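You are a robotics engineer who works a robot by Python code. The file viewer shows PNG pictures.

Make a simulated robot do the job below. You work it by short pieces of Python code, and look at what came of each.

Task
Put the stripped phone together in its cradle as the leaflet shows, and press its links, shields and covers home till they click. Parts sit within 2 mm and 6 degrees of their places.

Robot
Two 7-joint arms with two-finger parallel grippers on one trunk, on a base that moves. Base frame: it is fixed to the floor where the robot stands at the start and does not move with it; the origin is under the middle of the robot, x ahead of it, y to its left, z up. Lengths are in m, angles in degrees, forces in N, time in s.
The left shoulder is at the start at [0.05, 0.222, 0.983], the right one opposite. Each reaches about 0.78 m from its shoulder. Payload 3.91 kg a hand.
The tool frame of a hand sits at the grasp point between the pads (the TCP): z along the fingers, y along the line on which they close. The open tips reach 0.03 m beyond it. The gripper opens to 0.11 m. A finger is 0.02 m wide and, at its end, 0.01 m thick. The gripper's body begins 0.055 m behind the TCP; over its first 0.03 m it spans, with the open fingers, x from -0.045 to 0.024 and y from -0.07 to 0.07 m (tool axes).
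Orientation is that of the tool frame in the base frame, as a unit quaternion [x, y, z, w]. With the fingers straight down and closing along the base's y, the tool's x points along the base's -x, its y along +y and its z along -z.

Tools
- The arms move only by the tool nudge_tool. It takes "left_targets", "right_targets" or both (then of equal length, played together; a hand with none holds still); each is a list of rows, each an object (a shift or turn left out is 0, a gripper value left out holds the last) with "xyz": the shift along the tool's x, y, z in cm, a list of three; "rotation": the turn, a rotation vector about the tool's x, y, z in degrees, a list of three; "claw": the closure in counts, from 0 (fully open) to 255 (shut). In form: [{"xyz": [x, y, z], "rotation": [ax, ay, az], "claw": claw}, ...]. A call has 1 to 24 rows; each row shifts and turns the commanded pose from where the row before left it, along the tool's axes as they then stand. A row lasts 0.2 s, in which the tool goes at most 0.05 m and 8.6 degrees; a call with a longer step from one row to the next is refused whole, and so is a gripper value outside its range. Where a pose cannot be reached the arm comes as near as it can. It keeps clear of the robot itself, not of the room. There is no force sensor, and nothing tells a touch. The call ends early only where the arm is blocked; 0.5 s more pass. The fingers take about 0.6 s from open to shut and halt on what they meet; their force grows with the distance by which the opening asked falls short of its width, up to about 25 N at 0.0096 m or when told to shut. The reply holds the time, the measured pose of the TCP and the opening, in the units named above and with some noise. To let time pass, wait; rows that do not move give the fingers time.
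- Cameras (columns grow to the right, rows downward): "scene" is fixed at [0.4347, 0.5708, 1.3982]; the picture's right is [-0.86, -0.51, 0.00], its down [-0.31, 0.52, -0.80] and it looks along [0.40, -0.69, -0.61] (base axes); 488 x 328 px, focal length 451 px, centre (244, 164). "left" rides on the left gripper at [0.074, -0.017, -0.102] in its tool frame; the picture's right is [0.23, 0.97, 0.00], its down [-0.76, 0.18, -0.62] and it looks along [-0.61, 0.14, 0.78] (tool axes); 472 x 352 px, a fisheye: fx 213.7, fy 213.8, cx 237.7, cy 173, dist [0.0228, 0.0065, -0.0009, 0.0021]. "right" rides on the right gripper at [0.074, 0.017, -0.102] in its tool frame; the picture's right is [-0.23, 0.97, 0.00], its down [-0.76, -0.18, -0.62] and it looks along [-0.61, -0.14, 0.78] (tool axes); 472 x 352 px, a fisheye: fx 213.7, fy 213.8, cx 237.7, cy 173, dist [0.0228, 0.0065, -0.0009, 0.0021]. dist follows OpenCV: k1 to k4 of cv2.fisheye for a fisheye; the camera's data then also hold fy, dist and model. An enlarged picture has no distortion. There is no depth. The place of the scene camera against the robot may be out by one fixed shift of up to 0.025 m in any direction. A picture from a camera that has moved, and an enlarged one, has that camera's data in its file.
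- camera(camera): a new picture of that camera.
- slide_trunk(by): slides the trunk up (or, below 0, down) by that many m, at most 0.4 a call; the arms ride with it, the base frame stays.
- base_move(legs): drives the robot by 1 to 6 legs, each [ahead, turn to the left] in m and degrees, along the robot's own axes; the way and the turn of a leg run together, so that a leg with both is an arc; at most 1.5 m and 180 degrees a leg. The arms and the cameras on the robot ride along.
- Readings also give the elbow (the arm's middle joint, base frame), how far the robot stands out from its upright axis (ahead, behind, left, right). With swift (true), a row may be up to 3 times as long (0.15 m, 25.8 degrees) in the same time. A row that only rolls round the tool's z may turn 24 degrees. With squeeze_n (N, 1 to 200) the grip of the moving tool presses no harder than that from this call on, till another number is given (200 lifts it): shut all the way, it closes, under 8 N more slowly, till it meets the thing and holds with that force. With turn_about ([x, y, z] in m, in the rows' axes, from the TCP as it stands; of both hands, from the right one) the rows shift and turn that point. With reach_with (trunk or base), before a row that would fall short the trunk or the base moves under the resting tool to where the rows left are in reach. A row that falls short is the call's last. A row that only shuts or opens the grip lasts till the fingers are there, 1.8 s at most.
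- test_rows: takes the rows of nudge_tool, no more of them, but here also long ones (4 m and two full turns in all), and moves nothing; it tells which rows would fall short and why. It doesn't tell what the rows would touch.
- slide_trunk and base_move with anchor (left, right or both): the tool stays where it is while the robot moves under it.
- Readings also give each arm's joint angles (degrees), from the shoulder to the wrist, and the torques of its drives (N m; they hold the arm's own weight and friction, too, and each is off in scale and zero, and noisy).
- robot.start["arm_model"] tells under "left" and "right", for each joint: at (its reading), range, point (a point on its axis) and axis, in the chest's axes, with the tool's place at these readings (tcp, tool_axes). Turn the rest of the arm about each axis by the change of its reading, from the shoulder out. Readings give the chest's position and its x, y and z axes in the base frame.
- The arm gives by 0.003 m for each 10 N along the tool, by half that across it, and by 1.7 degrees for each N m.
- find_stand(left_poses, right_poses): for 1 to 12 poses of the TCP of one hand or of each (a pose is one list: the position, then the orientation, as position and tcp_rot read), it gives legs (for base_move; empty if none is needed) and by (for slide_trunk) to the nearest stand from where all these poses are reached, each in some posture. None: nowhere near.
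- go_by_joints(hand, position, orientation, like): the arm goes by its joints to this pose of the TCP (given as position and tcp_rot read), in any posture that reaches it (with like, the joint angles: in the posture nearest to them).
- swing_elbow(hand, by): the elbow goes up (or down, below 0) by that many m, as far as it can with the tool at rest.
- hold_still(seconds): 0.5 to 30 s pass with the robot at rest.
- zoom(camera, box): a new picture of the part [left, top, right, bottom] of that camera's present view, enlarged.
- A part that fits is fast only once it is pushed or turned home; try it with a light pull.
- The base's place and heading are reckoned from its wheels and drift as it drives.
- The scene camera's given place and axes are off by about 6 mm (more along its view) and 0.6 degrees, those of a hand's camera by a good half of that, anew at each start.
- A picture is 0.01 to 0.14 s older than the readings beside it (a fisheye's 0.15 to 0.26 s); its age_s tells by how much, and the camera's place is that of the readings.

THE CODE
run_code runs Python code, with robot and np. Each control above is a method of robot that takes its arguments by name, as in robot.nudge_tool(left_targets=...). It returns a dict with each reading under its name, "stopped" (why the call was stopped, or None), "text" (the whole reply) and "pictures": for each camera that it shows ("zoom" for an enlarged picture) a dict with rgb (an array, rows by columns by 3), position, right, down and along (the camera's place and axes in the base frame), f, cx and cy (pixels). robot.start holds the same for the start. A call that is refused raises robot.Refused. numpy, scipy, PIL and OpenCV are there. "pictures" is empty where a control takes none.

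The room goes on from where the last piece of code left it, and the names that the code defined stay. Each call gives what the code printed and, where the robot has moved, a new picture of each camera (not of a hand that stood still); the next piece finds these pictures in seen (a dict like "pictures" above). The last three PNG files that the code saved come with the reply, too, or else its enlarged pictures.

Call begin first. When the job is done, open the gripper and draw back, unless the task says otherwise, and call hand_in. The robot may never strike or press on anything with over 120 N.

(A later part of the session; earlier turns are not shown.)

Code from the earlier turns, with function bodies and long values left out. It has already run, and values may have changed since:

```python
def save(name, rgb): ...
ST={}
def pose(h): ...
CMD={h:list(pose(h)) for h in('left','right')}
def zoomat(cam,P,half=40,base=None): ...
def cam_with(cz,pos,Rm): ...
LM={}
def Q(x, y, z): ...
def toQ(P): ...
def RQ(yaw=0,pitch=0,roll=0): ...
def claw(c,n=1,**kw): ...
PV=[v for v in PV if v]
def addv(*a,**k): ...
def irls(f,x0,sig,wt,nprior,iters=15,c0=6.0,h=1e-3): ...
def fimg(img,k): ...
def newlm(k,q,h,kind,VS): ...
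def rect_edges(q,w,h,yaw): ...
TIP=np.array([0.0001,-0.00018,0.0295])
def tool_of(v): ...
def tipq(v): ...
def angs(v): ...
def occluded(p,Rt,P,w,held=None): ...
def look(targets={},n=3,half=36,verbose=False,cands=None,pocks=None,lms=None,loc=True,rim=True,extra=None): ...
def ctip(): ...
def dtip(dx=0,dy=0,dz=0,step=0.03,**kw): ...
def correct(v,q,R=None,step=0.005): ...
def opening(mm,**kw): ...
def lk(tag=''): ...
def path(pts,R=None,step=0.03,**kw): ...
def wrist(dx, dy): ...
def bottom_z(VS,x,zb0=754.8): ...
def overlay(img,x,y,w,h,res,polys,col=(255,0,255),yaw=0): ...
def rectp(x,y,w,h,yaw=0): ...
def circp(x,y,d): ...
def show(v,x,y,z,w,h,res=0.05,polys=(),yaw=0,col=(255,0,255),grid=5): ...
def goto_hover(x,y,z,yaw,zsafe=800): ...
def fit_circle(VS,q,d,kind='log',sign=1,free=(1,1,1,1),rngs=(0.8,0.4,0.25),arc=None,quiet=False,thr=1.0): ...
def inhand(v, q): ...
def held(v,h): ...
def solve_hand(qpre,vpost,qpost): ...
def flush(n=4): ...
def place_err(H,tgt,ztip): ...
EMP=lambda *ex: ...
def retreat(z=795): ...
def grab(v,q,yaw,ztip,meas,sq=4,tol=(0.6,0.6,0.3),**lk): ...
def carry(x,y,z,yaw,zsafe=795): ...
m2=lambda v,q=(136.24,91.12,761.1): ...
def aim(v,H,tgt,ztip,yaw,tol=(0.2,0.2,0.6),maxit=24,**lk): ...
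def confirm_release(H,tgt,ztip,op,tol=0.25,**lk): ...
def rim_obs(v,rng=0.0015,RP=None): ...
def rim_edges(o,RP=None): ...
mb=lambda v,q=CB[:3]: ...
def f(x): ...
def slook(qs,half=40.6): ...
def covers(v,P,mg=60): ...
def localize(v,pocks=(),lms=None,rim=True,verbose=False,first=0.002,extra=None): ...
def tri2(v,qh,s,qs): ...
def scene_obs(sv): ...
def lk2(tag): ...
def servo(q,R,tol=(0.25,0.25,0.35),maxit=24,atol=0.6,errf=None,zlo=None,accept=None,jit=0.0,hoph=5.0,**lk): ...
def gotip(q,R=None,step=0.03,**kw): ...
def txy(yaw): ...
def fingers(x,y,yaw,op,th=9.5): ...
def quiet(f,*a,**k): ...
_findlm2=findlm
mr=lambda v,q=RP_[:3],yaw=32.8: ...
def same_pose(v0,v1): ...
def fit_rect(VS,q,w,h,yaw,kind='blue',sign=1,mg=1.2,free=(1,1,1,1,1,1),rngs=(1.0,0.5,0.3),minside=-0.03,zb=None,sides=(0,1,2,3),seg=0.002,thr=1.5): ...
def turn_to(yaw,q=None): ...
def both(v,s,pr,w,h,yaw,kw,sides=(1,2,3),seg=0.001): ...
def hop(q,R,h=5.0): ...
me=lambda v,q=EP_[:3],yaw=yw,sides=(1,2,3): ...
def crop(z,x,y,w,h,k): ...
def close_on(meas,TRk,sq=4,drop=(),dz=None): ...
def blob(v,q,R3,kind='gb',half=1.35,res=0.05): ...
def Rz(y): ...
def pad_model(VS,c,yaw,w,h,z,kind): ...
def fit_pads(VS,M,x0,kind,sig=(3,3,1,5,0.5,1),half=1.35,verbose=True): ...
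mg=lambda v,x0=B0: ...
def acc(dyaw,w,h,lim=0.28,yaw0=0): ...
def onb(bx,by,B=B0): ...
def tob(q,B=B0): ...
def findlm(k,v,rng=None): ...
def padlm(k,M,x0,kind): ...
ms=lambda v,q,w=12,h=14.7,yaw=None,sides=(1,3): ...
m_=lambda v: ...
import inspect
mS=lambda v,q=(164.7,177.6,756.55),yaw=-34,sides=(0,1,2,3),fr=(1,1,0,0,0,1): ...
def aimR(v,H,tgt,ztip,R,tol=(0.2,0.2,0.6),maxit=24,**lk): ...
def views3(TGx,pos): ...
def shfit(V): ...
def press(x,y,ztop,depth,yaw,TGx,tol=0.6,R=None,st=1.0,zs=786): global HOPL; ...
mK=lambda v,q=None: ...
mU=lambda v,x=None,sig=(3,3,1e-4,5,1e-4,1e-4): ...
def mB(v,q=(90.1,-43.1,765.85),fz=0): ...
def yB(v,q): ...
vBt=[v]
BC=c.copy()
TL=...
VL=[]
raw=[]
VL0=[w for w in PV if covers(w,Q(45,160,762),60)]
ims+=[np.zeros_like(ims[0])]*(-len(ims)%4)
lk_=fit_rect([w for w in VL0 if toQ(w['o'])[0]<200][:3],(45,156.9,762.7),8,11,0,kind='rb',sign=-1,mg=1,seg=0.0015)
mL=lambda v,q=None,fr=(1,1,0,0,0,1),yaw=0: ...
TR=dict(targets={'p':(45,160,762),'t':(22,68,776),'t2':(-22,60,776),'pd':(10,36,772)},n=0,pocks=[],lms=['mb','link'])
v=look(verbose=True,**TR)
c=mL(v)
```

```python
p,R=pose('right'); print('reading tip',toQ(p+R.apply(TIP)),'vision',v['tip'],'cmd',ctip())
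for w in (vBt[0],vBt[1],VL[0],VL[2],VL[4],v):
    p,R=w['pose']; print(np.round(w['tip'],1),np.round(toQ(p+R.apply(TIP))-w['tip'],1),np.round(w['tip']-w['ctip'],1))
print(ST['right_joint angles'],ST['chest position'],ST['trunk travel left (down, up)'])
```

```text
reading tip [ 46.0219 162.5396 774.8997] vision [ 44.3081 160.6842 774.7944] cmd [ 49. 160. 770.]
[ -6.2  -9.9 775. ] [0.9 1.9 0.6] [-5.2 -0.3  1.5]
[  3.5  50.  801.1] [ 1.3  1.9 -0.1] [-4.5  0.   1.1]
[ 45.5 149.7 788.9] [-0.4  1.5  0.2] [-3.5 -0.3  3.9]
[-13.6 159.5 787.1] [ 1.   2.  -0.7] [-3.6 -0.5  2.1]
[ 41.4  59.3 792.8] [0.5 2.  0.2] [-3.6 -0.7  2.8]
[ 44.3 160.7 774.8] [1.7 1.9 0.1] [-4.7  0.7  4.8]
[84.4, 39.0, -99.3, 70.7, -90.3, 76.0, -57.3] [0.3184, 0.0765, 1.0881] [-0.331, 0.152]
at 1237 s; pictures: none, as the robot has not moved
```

```python
def sync(v):
    CMD['right'][0]=Q(*v['tip'])-CMD['right'][1].apply(TIP); v['ctip']=ctip()
sync(v)
LM['link']['P']=Q(45.0,156.89,762.8); LM['link']['rect'][0][:3]=[45.0,156.89,762.8]; lk_[:3]=[45.0,156.89,762.8]
gotip((45,159.9,762.2),RQ(-90),step=0.003); HOPL=0.7
v=servo((45,159.9,761.45),RQ(-90),tol=(0.7,0.3,0.3),hoph=3,maxit=20,**TR); print(v['info'])
s=slook([(45,160,762)])
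save('a.png',np.hstack([show(w,45,160,762.7,40,50,0.07,[rectp(45,159.9,8,17)]) for w in(v,s)]))
```

```text
tip [ 44.64 158.51 760.62] ang [-89.97  -0.02   0.63] off [-0.36 -1.39 -1.58] sd [0.08 0.05 0.13] w 22.2
tip [ 45.32 160.12 760.84] ang [-89.95  -0.16   0.11] off [-0.04 -1.17 -2.19] sd [0.08 0.05 0.12] w 22.2
m2 a 272 tip [ 45.74 160.22 761.95] ang [-90.52   0.01  -0.34] off [ 0.54 -0.96 -1.38] sd [0.08 0.06 0.13] w 22.2
m2 a  65 tip [ 44.93 160.59 761.63] ang [-89.96   0.03  -0.3 ] off [-0.03 -0.48 -1.54] sd [0.08 0.06 0.13] w 22.2
tip [ 47.26 159.7  761.85] ang [-89.87  -0.15  -0.24] off [ 2.   -0.43 -1.32] sd [0.1  0.06 0.16] w 22.2
m0 a  90 tip [ 44.31 160.07 762.13] ang [-89.89  -0.01  -0.26] off [-0.27 -0.71 -0.92] sd [0.08 0.05 0.12] w 22.2
m0 a 133 tip [ 45.05 160.3  761.4 ] ang [-89.95  -0.03  -0.31] off [ 0.36 -0.45 -1.54] sd [0.08 0.06 0.12] w 22.2
m2 a  95 tip [ 43.83 159.65 761.36] ang [-89.87   0.12   0.24] off [-0.86 -1.05 -1.58] sd [0.08 0.05 0.12] w 22.2
tip [ 44.88 159.99 761.36] ang [-89.93   0.11   0.17] off [-0.75 -1.01 -1.58] sd [0.08 0.05 0.13] w 22.2
  ok after 8 e [-0.12  0.09 -0.09] a [-0.14  0.15 -0.07]
shift [-1.17  0.35  0.61] edges l:17/-0.21 r:43/0.06 t:17/0.06 lm {'mb': 0.18, 'link': 0.02}
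at 1256 s; pictures: scene, right, a.png
```

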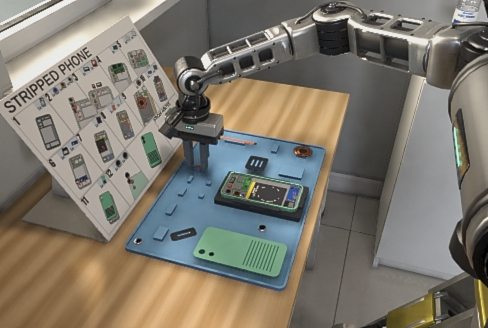

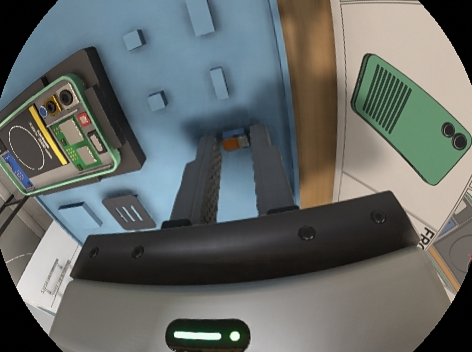

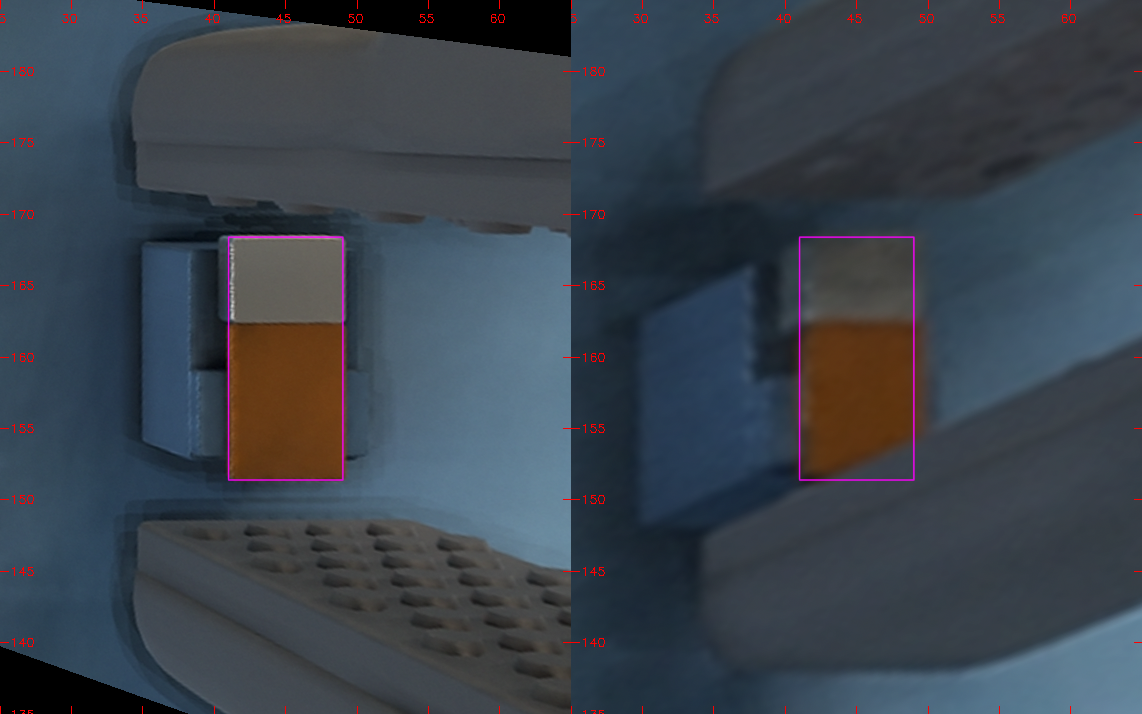

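```python
mL=lambda v,q=None,fr=(1,1,0,0,0,1),yaw=0,sides=(1,3): fit_rect([v],lk_[:3] if q is None else q,8,11,yaw,kind='rb',sign=-1,mg=1,seg=0.0015,free=fr,minside=-9,rngs=(1.5,0.5,0.3),sides=sides)
v0,v1,c0,c1,H=close_on(mL,TR,sq=2,drop=('link',))
s1=slook([(45,160,762)])
save('a.png',np.vstack([np.hstack([show(w,45,160,762.8,30,30,0.06,[rectp(c0[0],c0[1]+3,8,17)]) for w in ws]) for ws in((v0,v1),(s,s1))]))
```

```text
tip [ 44.86 160.02 761.4 ] ang [-89.93   0.11   0.18] off [-0.76 -0.99 -1.55] sd [0.08 0.06 0.13] w 22.2
x 45.13 y 156.86 z 762.80 w 8.00 h 11.00 yaw 0.04 sd [0.07 0.08 0.   0.   0.   1.39] n [0 5 0 4] med 0.005
width 0.0166
tip [ 45.15 159.82 761.32] ang [-90.01   0.1    0.19] off [-0.48 -1.18 -1.62] sd [0.16 0.23 0.24] w 16.4
hand moved [-0.07 -0.02 -0.02]
x 45.13 y 156.95 z 762.80 w 8.00 h 11.00 yaw -0.36 sd [0.07 0.08 0.   0.   0.   1.3 ] n [0 6 0 4] med 0.007
H [-0.3328 -3.0521 -1.4291] direct [-0.3279 -3.0507 -1.4376]
at 1258 s; pictures: scene, right, a.png
```

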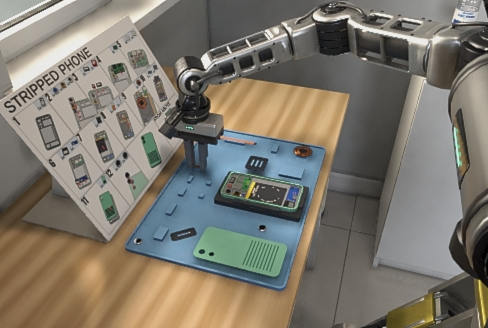

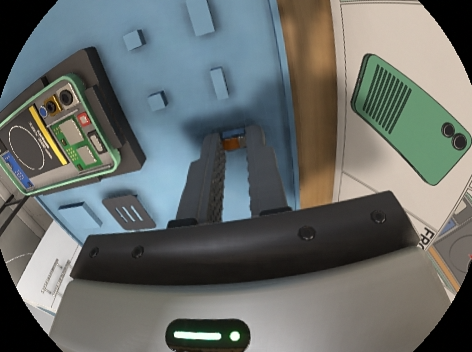

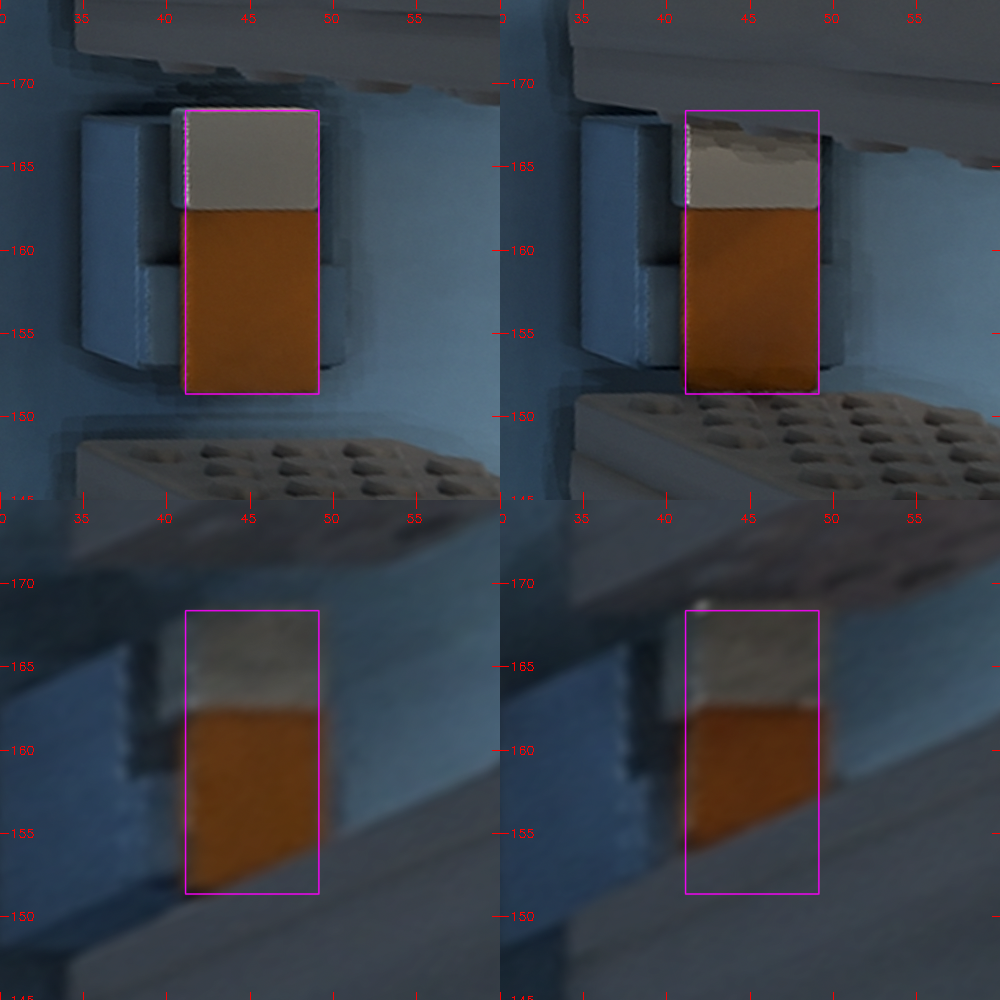

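```python
LM.pop('link'); tg=np.array([4.23,26.62])
carry(4,30,783,-90,zsafe=795)
TG=dict(targets={'p':None,'p2':(-6,-16,773.5),'k':(-26,-60,774),'c':(-26,62,774),'rr':(30,-5,776),'l':(-36,20,776)},n=0,pocks=[],lms=['bc','spk','mb'])
v=look(verbose=True,**TG); sync(v)
q=held(v,H); print(q); c=mL(v,q)
s=slook([q])
save('a.png',np.hstack([show(w,q[0],q[1]+3,q[2],44,44,0.08,[rectp(q[0],q[1]+3,8,17)]) for w in(v,s)]))
```

```text
shift [-0.18 -1.06  0.64] edges b:11/0.05 l:38/-0.05 r:8/0.08 t:9/-0.02 lm {'bc': 0.01, 'spk': 0.09}
tip [  3.12  28.05 779.79] ang [-90.53   0.07   0.33] off [-0.88 -1.95 -3.21] sd [0.05 0.05 0.08] w 16.7
[  3.4227  24.9853 781.2013]
x 3.47 y 24.99 z 781.20 w 8.00 h 11.00 yaw -0.87 sd [0.1  0.08 0.   0.   0.   1.41] n [0 3 0 4] med 0.009
at 1263 s; pictures: scene, right, a.png
```

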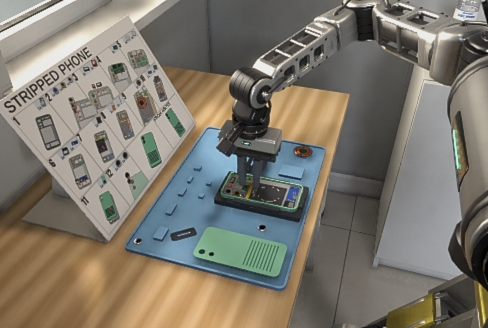

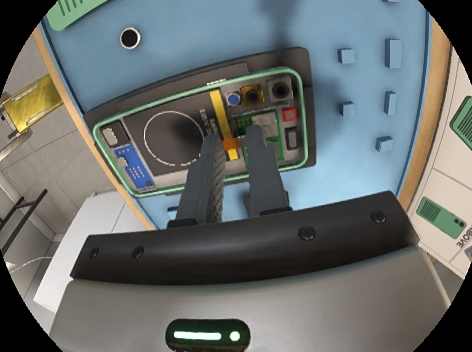

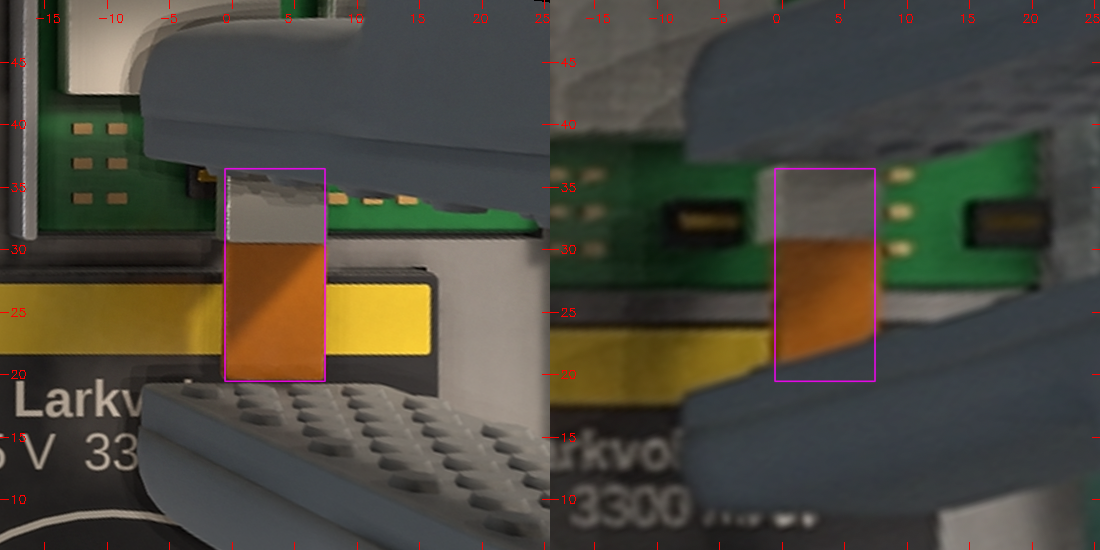

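```python
HOPL=1.0
v=aim(v,H,tg,774.55,-89.65,tol=(0.25,0.25,0.45),jit=0.2,atol=0.8,maxit=30,**TG)
q=held(v,H); print(q); c=mL(v,q)
a=show(v,q[0],q[1]+3,q[2],44,44,0.08,[rectp(q[0],q[1]+3,8,17)])
if v['ok']:
    opening(20.5); v=look(**TG); c=mL(v,(*tg,774.1)); vLk=[v]
save('a.png',np.hstack([a,show(v,tg[0],tg[1]+3,774.1,44,44,0.08,[rectp(tg[0],tg[1]+3,8,17)])]))
```

```text
tip [  4.82  30.07 775.03] ang [-90.47   0.13   0.36] off [ 0.9   0.38 -0.02] sd [0.06 0.05 0.08] w 16.7
tip [  2.92  29.39 775.12] ang [-89.54  -0.04  -0.07] off [-0.1   0.09  0.55] sd [0.05 0.03 0.08] w 16.7
tip [  4.12  29.85 773.93] ang [-89.5   -0.11  -0.06] off [0.16 0.24 0.34] sd [0.05 0.04 0.08] w 16.7
tip [  4.1   30.02 774.96] ang [-89.49  -0.07  -0.17] off [0.14 0.41 0.39] sd [0.06 0.04 0.08] w 16.7
m2 a 157 tip [  4.68  30.52 774.65] ang [-89.96  -0.51   0.1 ] off [1.07 1.13 0.41] sd [0.06 0.04 0.08] w 16.7
m0 a  45 tip [  3.15  30.87 775.12] ang [-89.54  -0.34   0.56] off [-0.31  1.65  0.9 ] sd [0.05 0.04 0.08] w 16.7
m2 a 309 tip [  3.89  31.25 774.35] ang [-89.53   0.08   0.37] off [0.31 2.23 0.22] sd [0.05 0.04 0.08] w 16.7
m0 a 119 tip [  4.07  29.78 775.82] ang [-89.49   0.05  -0.09] off [0.49 0.98 1.67] sd [0.06 0.04 0.08] w 16.7
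tip [  4.01  29.72 774.79] ang [-89.46   0.04  -0.06] off [0.43 0.92 1.63] sd [0.05 0.04 0.08] w 16.7
  ok after 8 e [0.14 0.06 0.24] a [-0.03 -0.07 -0.19]
[  4.3691  26.6764 776.2268]
x 4.40 y 26.67 z 776.23 w 8.00 h 11.00 yaw -0.19 sd [0.08 0.08 0.   0.   0.   1.4 ] n [0 5 0 4] med 0.022
tip [  3.71  30.59 774.74] ang [-90.02   0.    -0.09] off [0.14 1.79 1.58] sd [0.05 0.04 0.08] w 20.7
x 4.09 y 27.37 z 774.10 w 8.00 h 11.00 yaw -0.27 sd [0.08 0.1  0.   0.   0.   1.66] n [0 5 0 3] med 0.017
at 1282 s; pictures: scene, right, a.png
```

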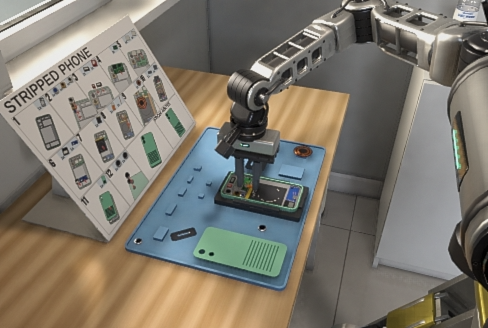

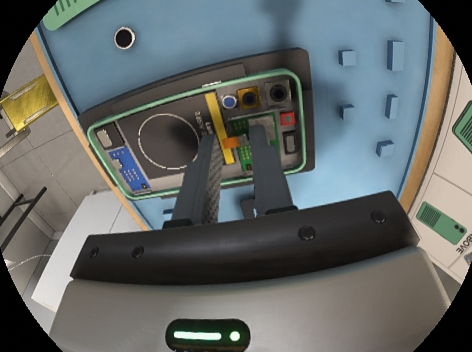

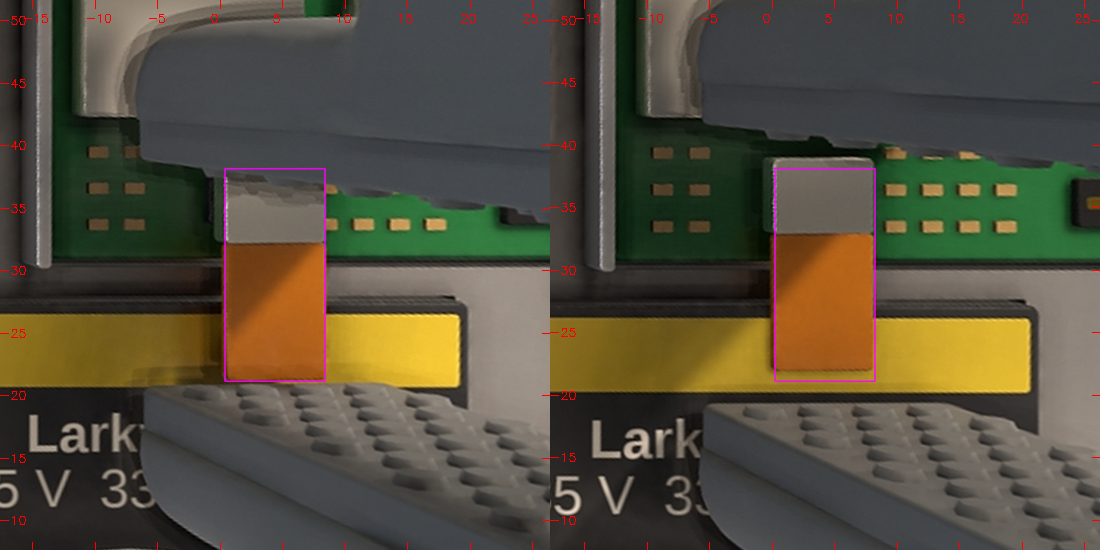

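```python
def press(x,y,ztop,depth,yaw,TGx,tol=0.6,R=None,st=1.0,zs=788,meas=None):
    R=RQ(yaw) if R is None else R
    global HOPL
    c=ctip()
    if np.hypot(*(c[:2]-[x,y]))>5 and c[2]<zs-1: gotip((c[0],c[1],zs),step=0.006)
    gotip((x,y,max(zs,ztop+12)),R,step=0.012); flush(1); v=look(**TGx); sync(v)
    gotip(np.array([x,y,ztop+4]),step=0.003); HOPL=0.7
    v=servo((x,y,ztop+2.5),R,tol=(tol,tol,1.0),atol=1.0,maxit=10,hoph=3,**TGx)
    o0=(v['tip']-v['ctip'])[2]
    n=int(np.ceil((v['tip'][2]-ztop+depth)/st))+1
    for i in range(n):
        dtip(dz=-st,step=0.002); v,_=quiet(look,**TGx); d=(v['tip']-v['ctip'])[2]-o0
        print('  cz %.1f tip'%v['ctip'][2],np.round(v['tip'],2),'F~%.0f'%(d*3.3),'ang',np.round(v['ang'],1),'' if meas is None else np.round(quiet(meas,v)[0],2))
        if d>=depth: break
    return v
retreat(795); claw(255,squeeze_n=20)
TGs=dict(targets={'p':(10,33,773),'a':(25,68,775),'b':(-6,-16,773.5),'c':(-26,25,773),'e':(-22,66,776)},n=0,pocks=[],lms=['mb','bc'])
POSL=[(8,110,800,0),(-30,60,800,-40),(60,70,800,30)]
V3=views3(TGs,POSL)
lkfit=lambda V: (fit_rect(V,(4.2,27,774.1),8,11,0,kind='rb',sign=-1,mg=1,seg=0.0015,free=(1,1,1,0,0,1),rngs=(1.2,0.5,0.3)), fit_rect(V,(4.2,35.6,774.1),8,6,0,kind='green',sign=1,mg=1,seg=0.0015,free=(1,1,1,0,0,1),sides=(0,1,3),rngs=(1.0,0.5,0.3)), fit_pads(V,*LM['mb']['pads']))
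pre=lkfit(V3)
save('a.png',np.hstack([show(w,4.2,30,774.1,30,34,0.06,[rectp(4.23,29.62,8,17)]) for w in V3]))
```

```text
tip [  8.44 111.42 801.06] ang [-0.22 -0.63 -0.34] off [0.44 1.42 1.06] sd [0.09 0.06 0.18] w 0.0
tip [-29.07  60.14 800.21] ang [-40.16  -0.58   0.11] off [0.93 0.14 0.21] sd [0.09 0.08 0.17] w 0.0
tip [ 59.98  70.85 800.67] ang [29.72 -0.61 -0.34] off [-0.02  0.85  0.67] sd [0.08 0.09 0.17] w 0.0
x 4.16 y 27.35 z 774.03 w 8.00 h 11.00 yaw 0.17 sd [0.04 0.07 0.08 0.   0.   0.82] n [ 6 12  3  6] med 0.018
x 4.11 y 35.92 z 774.00 w 8.00 h 6.00 yaw 0.22 sd [0.07 0.06 0.14 0.   0.   1.53] n [ 2  4  0 12] med 0.032
x 10.30 y 45.19 z 771.69 yaw 0.00 roll -0.00 pitch -0.13 sd [0.01 0.01 0.04 0.07 0.22 0.17] 36 rms 0.030
at 1294 s; pictures: scene, right, a.png
```

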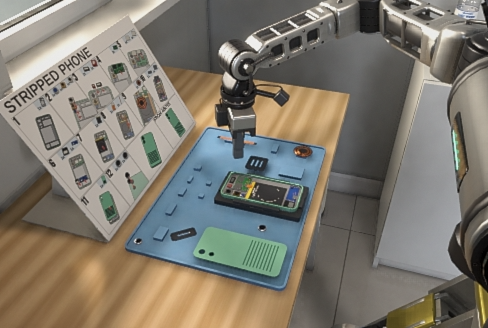

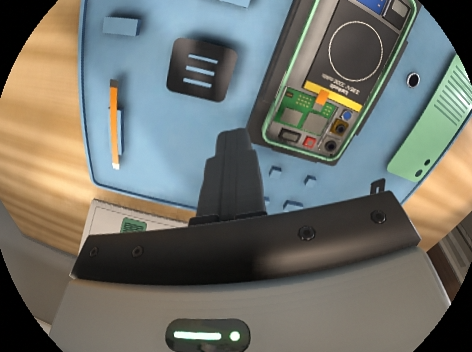

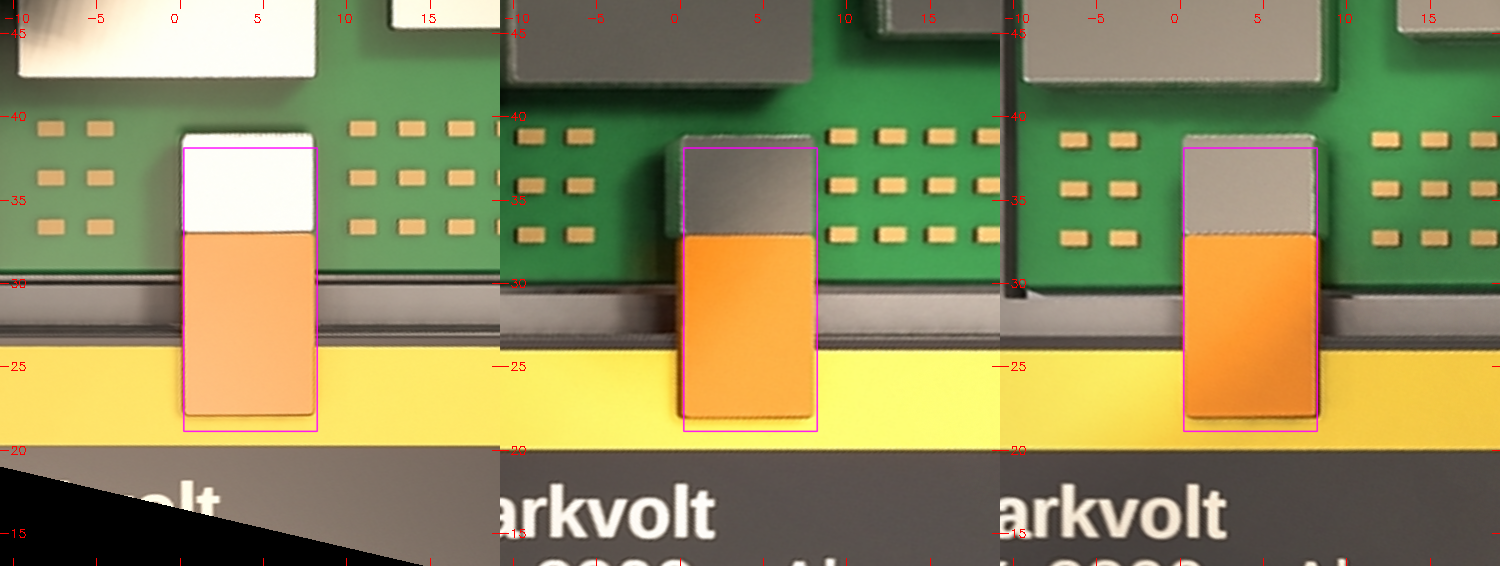

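```python
TGp=dict(targets={'p':(4,26,773),'a':(25,68,775),'b':(-6,-16,773.5),'c':(-30,20,773),'e':(-22,66,776),'r':(32,15,776)},n=0,pocks=[],lms=['bc'])
mt=lambda v: fit_rect([v],(4.2,27.0,774.0),8,11,0,kind='lum',sign=1,mg=1,seg=0.0015,free=(1,1,0,0,0,0),rngs=(0.8,0.4),minside=-9,sides=(2,))[:2]
v=press(4.2,37,774.0,5,0,TGp,meas=mt)
a=show(v,4.2,30,774.0,40,34,0.06,[rectp(4.23,29.62,8,17)])
dtip(dz=10,step=0.003); gotip((*ctip()[:2],800),step=0.01)
V3=views3(TGs,POSL); post=lkfit(V3)
save('a.png',np.hstack([a]+[show(w,4.2,30,774.0,30,34,0.06,[rectp(4.23,29.62,8,17)]) for w in V3[:2]]))
```

```text
tip [  4.57  37.05 788.11] ang [-0.28 -0.63 -0.19] off [0.37 0.05 0.11] sd [0.04 0.07 0.09] w 0.0
tip [  4.49  37.52 777.89] ang [-0.22 -0.66 -0.12] off [ 0.29  0.52 -0.11] sd [0.04 0.07 0.09] w 0.0
tip [  4.5   37.53 776.92] ang [-0.25 -0.67 -0.08] off [ 0.3   0.53 -0.09] sd [0.04 0.08 0.09] w 0.0
  ok after 1 e [0.3  0.53 0.42] a [-0.07  0.67  0.25]
  cz 776.0 tip [  4.08  38.51 775.91] F~-0 ang [-0.2 -0.7 -0.2] [ 4.2  27.28]
  cz 775.0 tip [  5.13  38.76 774.86] F~-0 ang [-0.3 -0.5 -0.1] [ 4.2  27.26]
  cz 774.0 tip [  4.08  37.76 774.69] F~3 ang [-0.2 -0.5 -0.1] [ 4.2  26.58]
  cz 773.0 tip [  4.07  37.88 774.71] F~6 ang [-0.2 -0.5 -0.1] [ 4.2  26.62]
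  cz 772.0 tip [  4.06  37.91 774.66] F~9 ang [-0.2 -0.4 -0.2] [ 4.2  26.62]
  cz 771.0 tip [  4.06  37.9  774.65] F~12 ang [-0.2 -0.5 -0.2] [ 4.2  26.59]
  cz 770.0 tip [  4.06  37.91 774.62] F~16 ang [-0.2 -0.5 -0.1] [ 4.2  26.59]
  cz 769.0 tip [  4.06  37.91 774.6 ] F~19 ang [-0.2 -0.5 -0.2] [ 4.2  26.62]
tip [  6.8  109.43 800.23] ang [-0.16 -0.65 -0.21] off [-1.2  -0.57  0.23] sd [0.09 0.06 0.17] w 0.0
tip [-29.99  60.38 801.37] ang [-40.19  -0.47   0.48] off [0.01 0.38 1.37] sd [0.09 0.08 0.17] w 0.0
tip [ 60.43  68.9  800.8 ] ang [29.4  -0.53 -0.17] off [ 0.43 -1.1   0.8 ] sd [0.08 0.1  0.18] w 0.0
x 4.01 y 26.41 z 774.28 w 8.00 h 11.00 yaw 0.18 sd [0.04 0.05 0.09 0.   0.   0.85] n [ 5 10  4  8] med 0.030
x 3.97 y 34.89 z 774.26 w 8.00 h 6.00 yaw 0.15 sd [0.07 0.05 0.13 0.   0.   1.47] n [ 2  4  0 12] med 0.013
x 10.28 y 45.17 z 771.75 yaw -0.02 roll 0.00 pitch -0.02 sd [0.01 0.01 0.04 0.07 0.21 0.17] 36 rms 0.013
at 1318 s; pictures: scene, a.png
```

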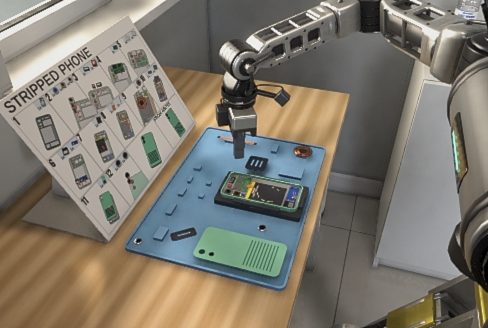

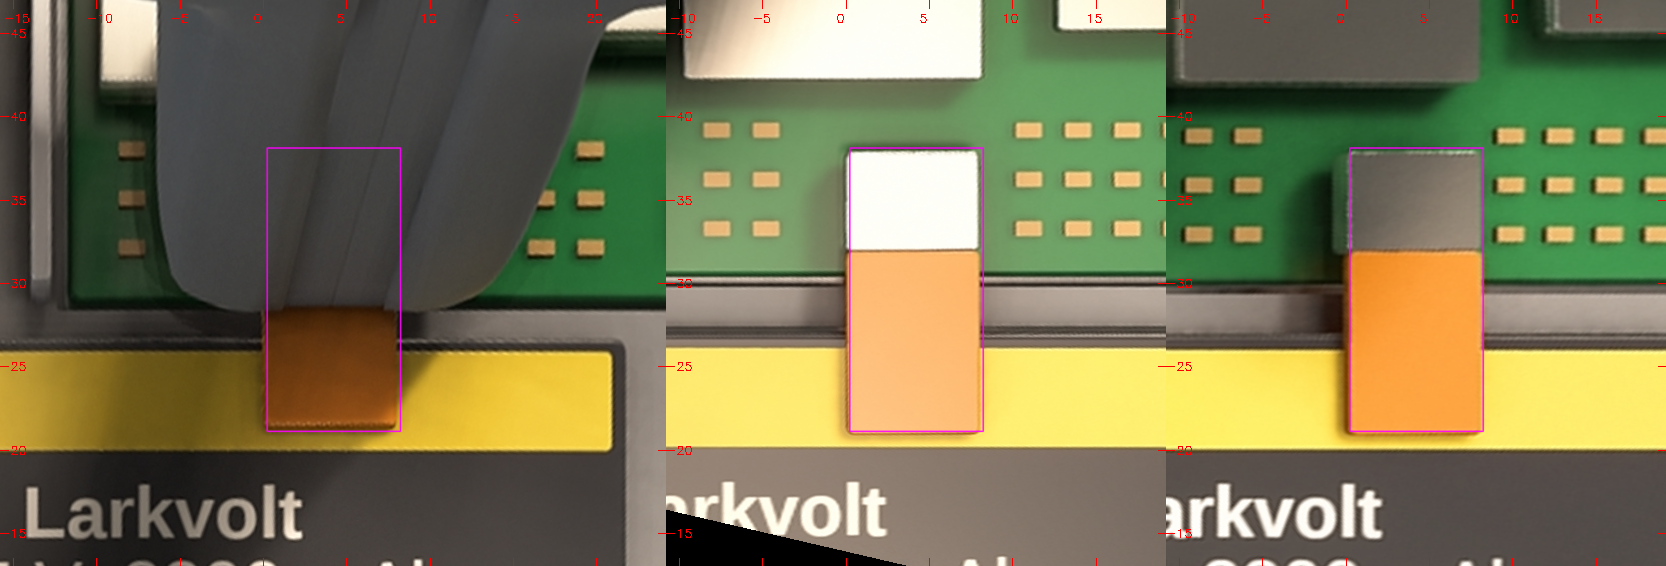

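```python
opening(104)
gotip((163,110,805),RQ(-90),step=0.015); gotip((163,110,780),step=0.008)
TR=dict(targets={'g':(168,150,761),'f':(168,70,761),'m':(168,110,761),'t':(24,66,776),'pd':(15,30,772),'c':(97,40,762)},n=0,pocks=[],lms=['mb','fl1','fl2'])
v=look(verbose=True,**TR); sync(v)
raw=[zoomat('right',Q(168,y,762),20,cam_with(v['c'],v['o'],v['R']))['rgb'] for y in(152,110,67)]
save('a.png',show(v,168,110,761.7,130,40,0.1,[rectp(168.2,155.2,8,7),rectp(168.2,64.3,8,7)],yaw=90)); save('b.png',np.hstack(raw))
```

```text
shift [-0.02  0.22 -0.42] edges r:39/-0.07 t:2/0.39 lm {'mb': 0.62, 'fl1': 0.03, 'fl2': 0.01}
tip [163.02 109.75 780.96] ang [-90.33  -0.03   0.52] off [ 0.02 -0.25  0.96] sd [0.07 0.05 0.12] w 104.2
at 1325 s; pictures: scene, right, a.png, b.png
```

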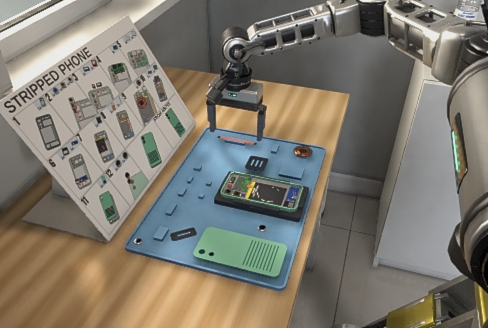

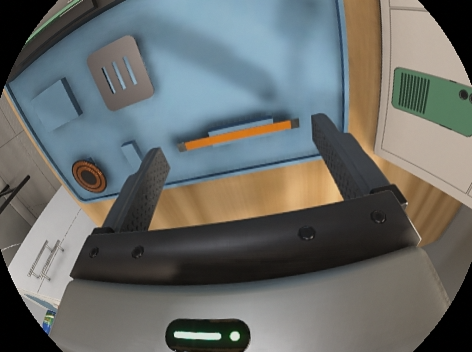

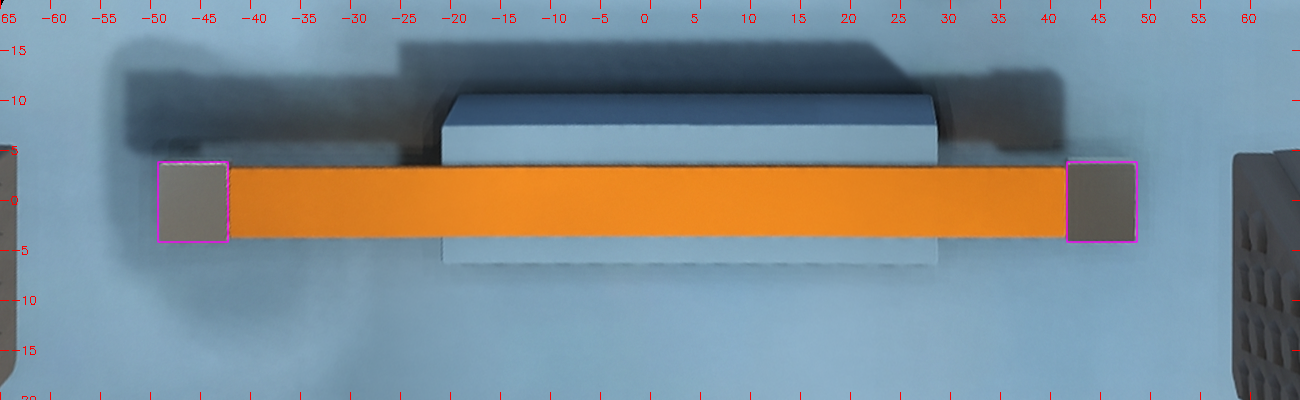

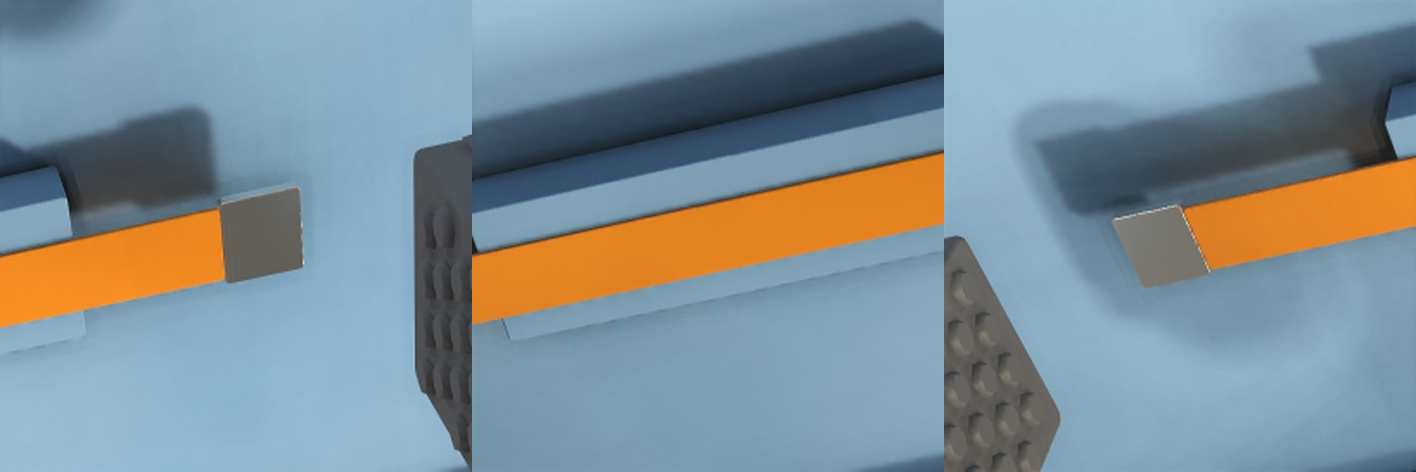

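```python
TR=dict(targets={'g':(168,150,761),'f':(168,70,761),'m':(168,110,761),'t':(36,45,776)},n=0,pocks=[],lms=['fl1','fl2'])
def mF(v,q=(168.25,109.75,761.65),fr=(1,1,0,0,0,1),yaw=0):
    return fit_rect([v],q,7,83.8,yaw,kind='rb',sign=-1,mg=1.2,seg=0.0023,free=fr,minside=-9,rngs=(1.2,0.5,0.3),sides=(1,2,3))
c=mF(v); mF(v,fr=(1,1,0,0,1,1))
opening(103)
gotip((163.2,109.75,766),step=0.004); v=look(**TR); sync(v)
gotip((163.2,109.75,760.8),step=0.002); HOPL=0.6
v=servo((163.2,109.75,760.1),RQ(-90),tol=(0.6,0.35,0.35),hoph=3,maxit=20,**TR); print(v['info'])
s=slook([(168,150,762),(168,70,762)])
save('a.png',np.vstack([show(w,168,110,761.7,130,40,0.1,[rectp(168.2,155.2,8,7),rectp(168.2,64.3,8,7)],yaw=90) for w in(v,s)]))
```

```text
x 168.20 y 109.75 z 761.65 w 7.00 h 83.80 yaw 0.02 sd [0.03 0.12 0.   0.   0.   0.07] n [ 0 35  1  1] med 0.054
x 168.20 y 109.76 z 761.65 w 7.00 h 83.75 yaw 0.02 sd [0.03 0.12 0.   0.   0.23 0.07] n [ 0 35  1  1] med 0.054
tip [163.11 109.61 766.48] ang [-90.34  -0.08   0.57] off [-0.09 -0.14  0.48] sd [0.07 0.05 0.11] w 104.2
tip [163.18 109.72 760.76] ang [-90.31  -0.04   0.48] off [-0.02 -0.03 -0.04] sd [0.07 0.05 0.11] w 104.2
tip [164.15 110.08 759.74] ang [-90.37  -0.02   0.37] off [ 0.95  0.33 -0.07] sd [0.08 0.05 0.12] w 104.2
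m1 a 225 tip [162.66 109.59 759.8 ] ang [-90.32  -0.11   0.01] off [-0.07 -0.01 -0.35] sd [0.07 0.05 0.11] w 104.2
  ok after 2 e [-0.54 -0.16 -0.3 ] a [0.11 0.04 0.32]
shift [ 0.13  0.27 -0.02] edges r:24/-0.08 lm {'fl1': 0.03, 'fl2': 0.03}
at 1332 s; pictures: scene, right, a.png
```

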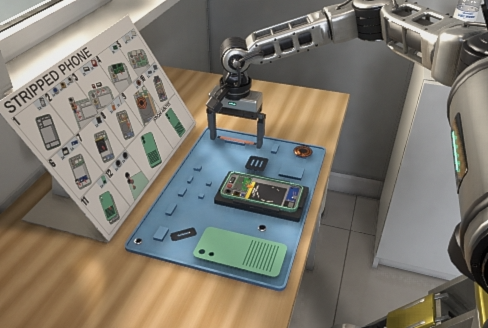

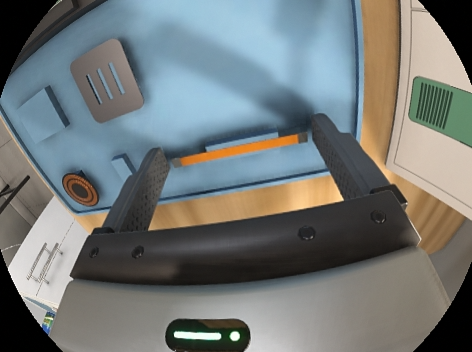

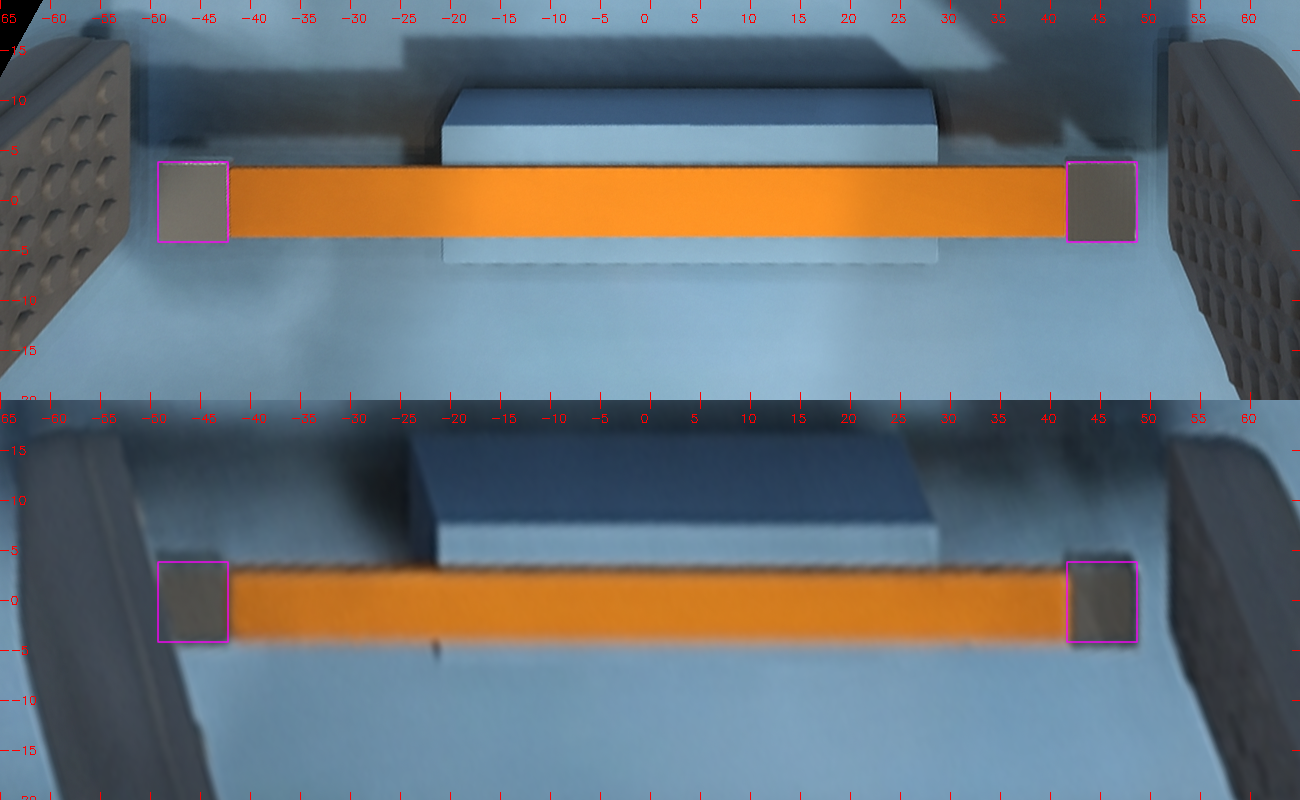

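```python
v0=look(**TR); c0=mF(v0); mF(v0,fr=(1,1,1,0,0,1))
r=claw(255,squeeze_n=2); print(r['right_width'])
v1=look(loc=False,**TR); v1['o'],v1['R']=v0['o'],v0['R']; v1['tip']=tipq(v1)
c1=mF(v1); cz=mF(v1,fr=(1,1,1,0,0,1))
s1=slook([(168,150,762),(168,70,762)])
save('a.png',np.vstack([show(w,168,110,761.7,130,24,0.1,[rectp(168.2,155.2,8,7),rectp(168.2,64.3,8,7)],yaw=90) for w in(v0,v1,s,s1)]))
```

```text
tip [162.72 109.58 759.81] ang [-90.32  -0.11   0.02] off [-0.02 -0.02 -0.35] sd [0.07 0.05 0.11] w 104.2
x 168.22 y 109.76 z 761.65 w 7.00 h 83.80 yaw 0.01 sd [0.03 0.12 0.   0.   0.   0.07] n [ 0 35  1  1] med 0.016
x 168.26 y 109.75 z 761.59 w 7.00 h 83.80 yaw 0.01 sd [0.16 0.09 0.24 0.   0.   0.07] n [ 0 35  2  2] med 0.012
0.0978
tip [162.75 109.13 760.53] ang [-89.95  -0.2    0.02] off [ 0.01 -0.47  0.38] sd 0 w 97.8
x 168.25 y 109.68 z 761.65 w 7.00 h 83.80 yaw -0.42 sd [0.03 0.12 0.   0.   0.   0.07] n [ 0 35  1  1] med 0.008
x 168.32 y 109.67 z 761.53 w 7.00 h 83.80 yaw -0.42 sd [0.16 0.09 0.24 0.   0.   0.07] n [ 0 35  2  2] med 0.008
at 1334 s; pictures: scene, right, a.png
```

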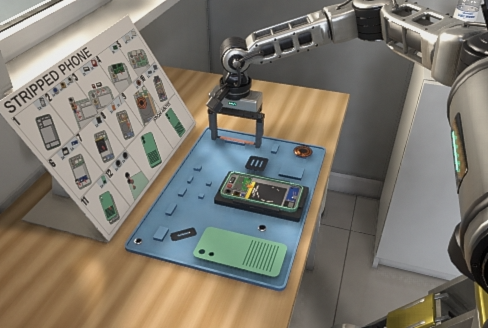

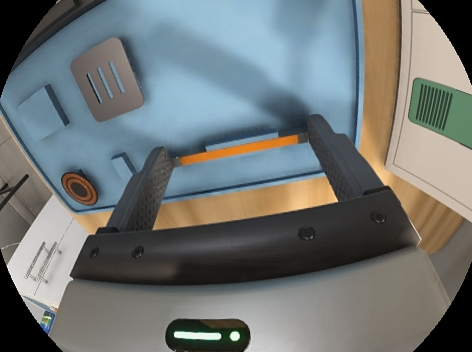

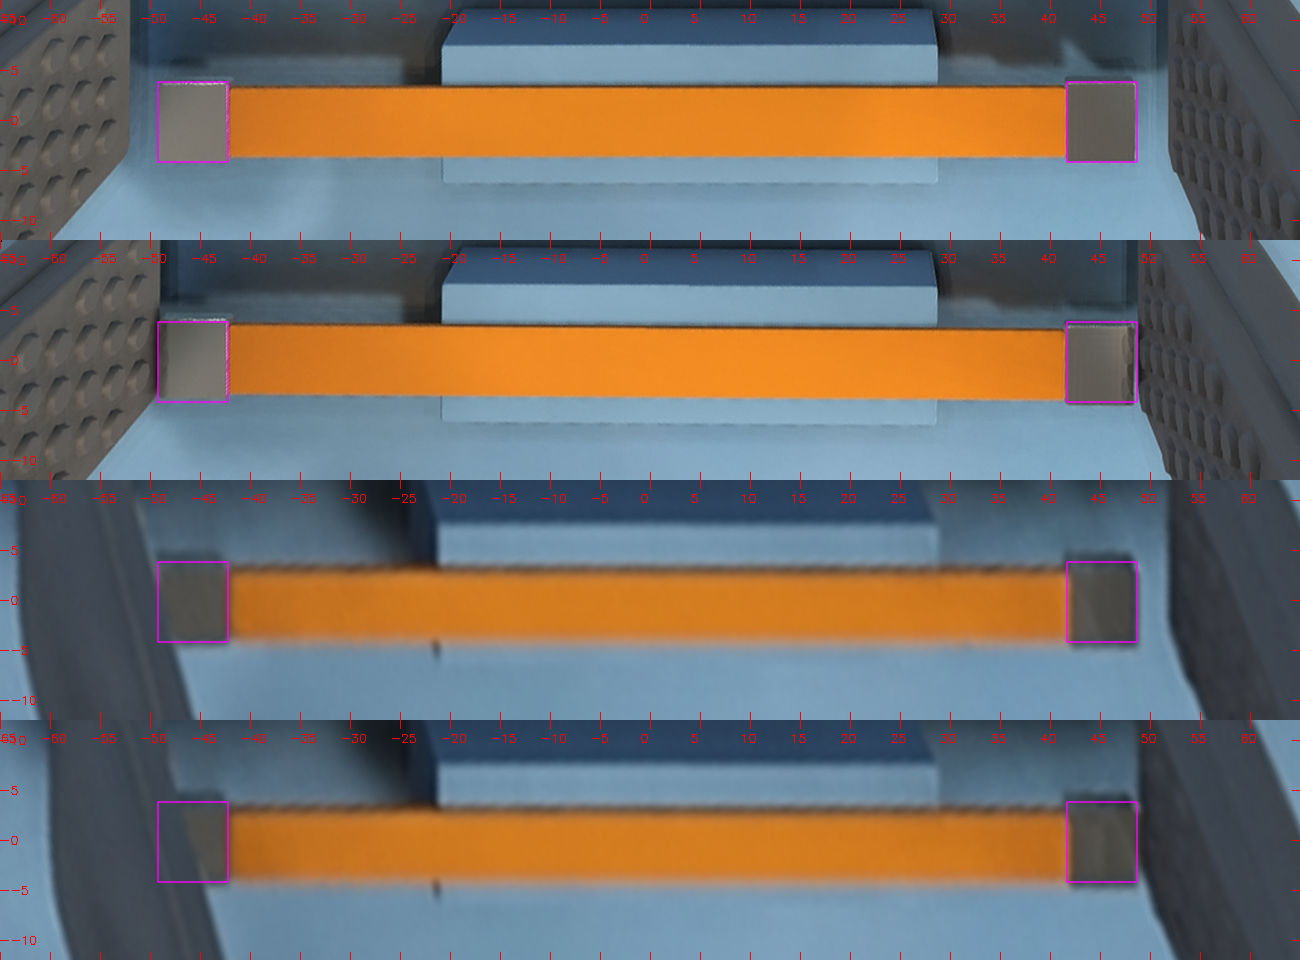

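```python
H=inhand(v1,c1[:3]); print((H-TIP)*1000); LM.pop('fl1'); LM.pop('fl2'); tg=np.array([28.8,-10.5])
carry(23.3,-10.5,787,-89.9,zsafe=797)
TG=dict(targets={'g':(28,28,778),'f':(28,-50,778),'m':(28,-10,778),'b':(-6,-16,773.5),'k':(-26,-62,774),'c':(-26,62,774)},n=0,pocks=[],lms=['bc','spk','mb','sb'])
v=look(verbose=True,**TG); sync(v)
q=held(v,H); print(q); c=mF(v,q)
s=slook([(28,25,780),(28,-45,780)])
save('a.png',np.vstack([show(w,*q,130,40,0.1,[rectp(q[0],q[1]+45.45,8,7),rectp(q[0],q[1]-45.45,8,7)],yaw=90) for w in(v,s)]))
```

```text
[-5.5334  0.1359 -1.8277]
shift [ 0.44 -0.67 -0.51] edges b:7/-0.09 l:21/-0.03 t:9/-0.09 lm {'bc': 0.03, 'spk': 0.03, 'mb': 0.13, 'sb': 0.05}
tip [ 22.86 -10.42 786.19] ang [-90.42  -0.11   0.57] off [-0.44  0.08 -0.81] sd [0.04 0.04 0.09] w 97.8
[ 28.392  -10.3417 788.028 ]
x 28.41 y -10.18 z 788.03 w 7.00 h 83.80 yaw -0.94 sd [0.03 0.1  0.   0.   0.   0.07] n [ 0 35  2  2] med 0.018
at 1341 s; pictures: scene, right, a.png
```

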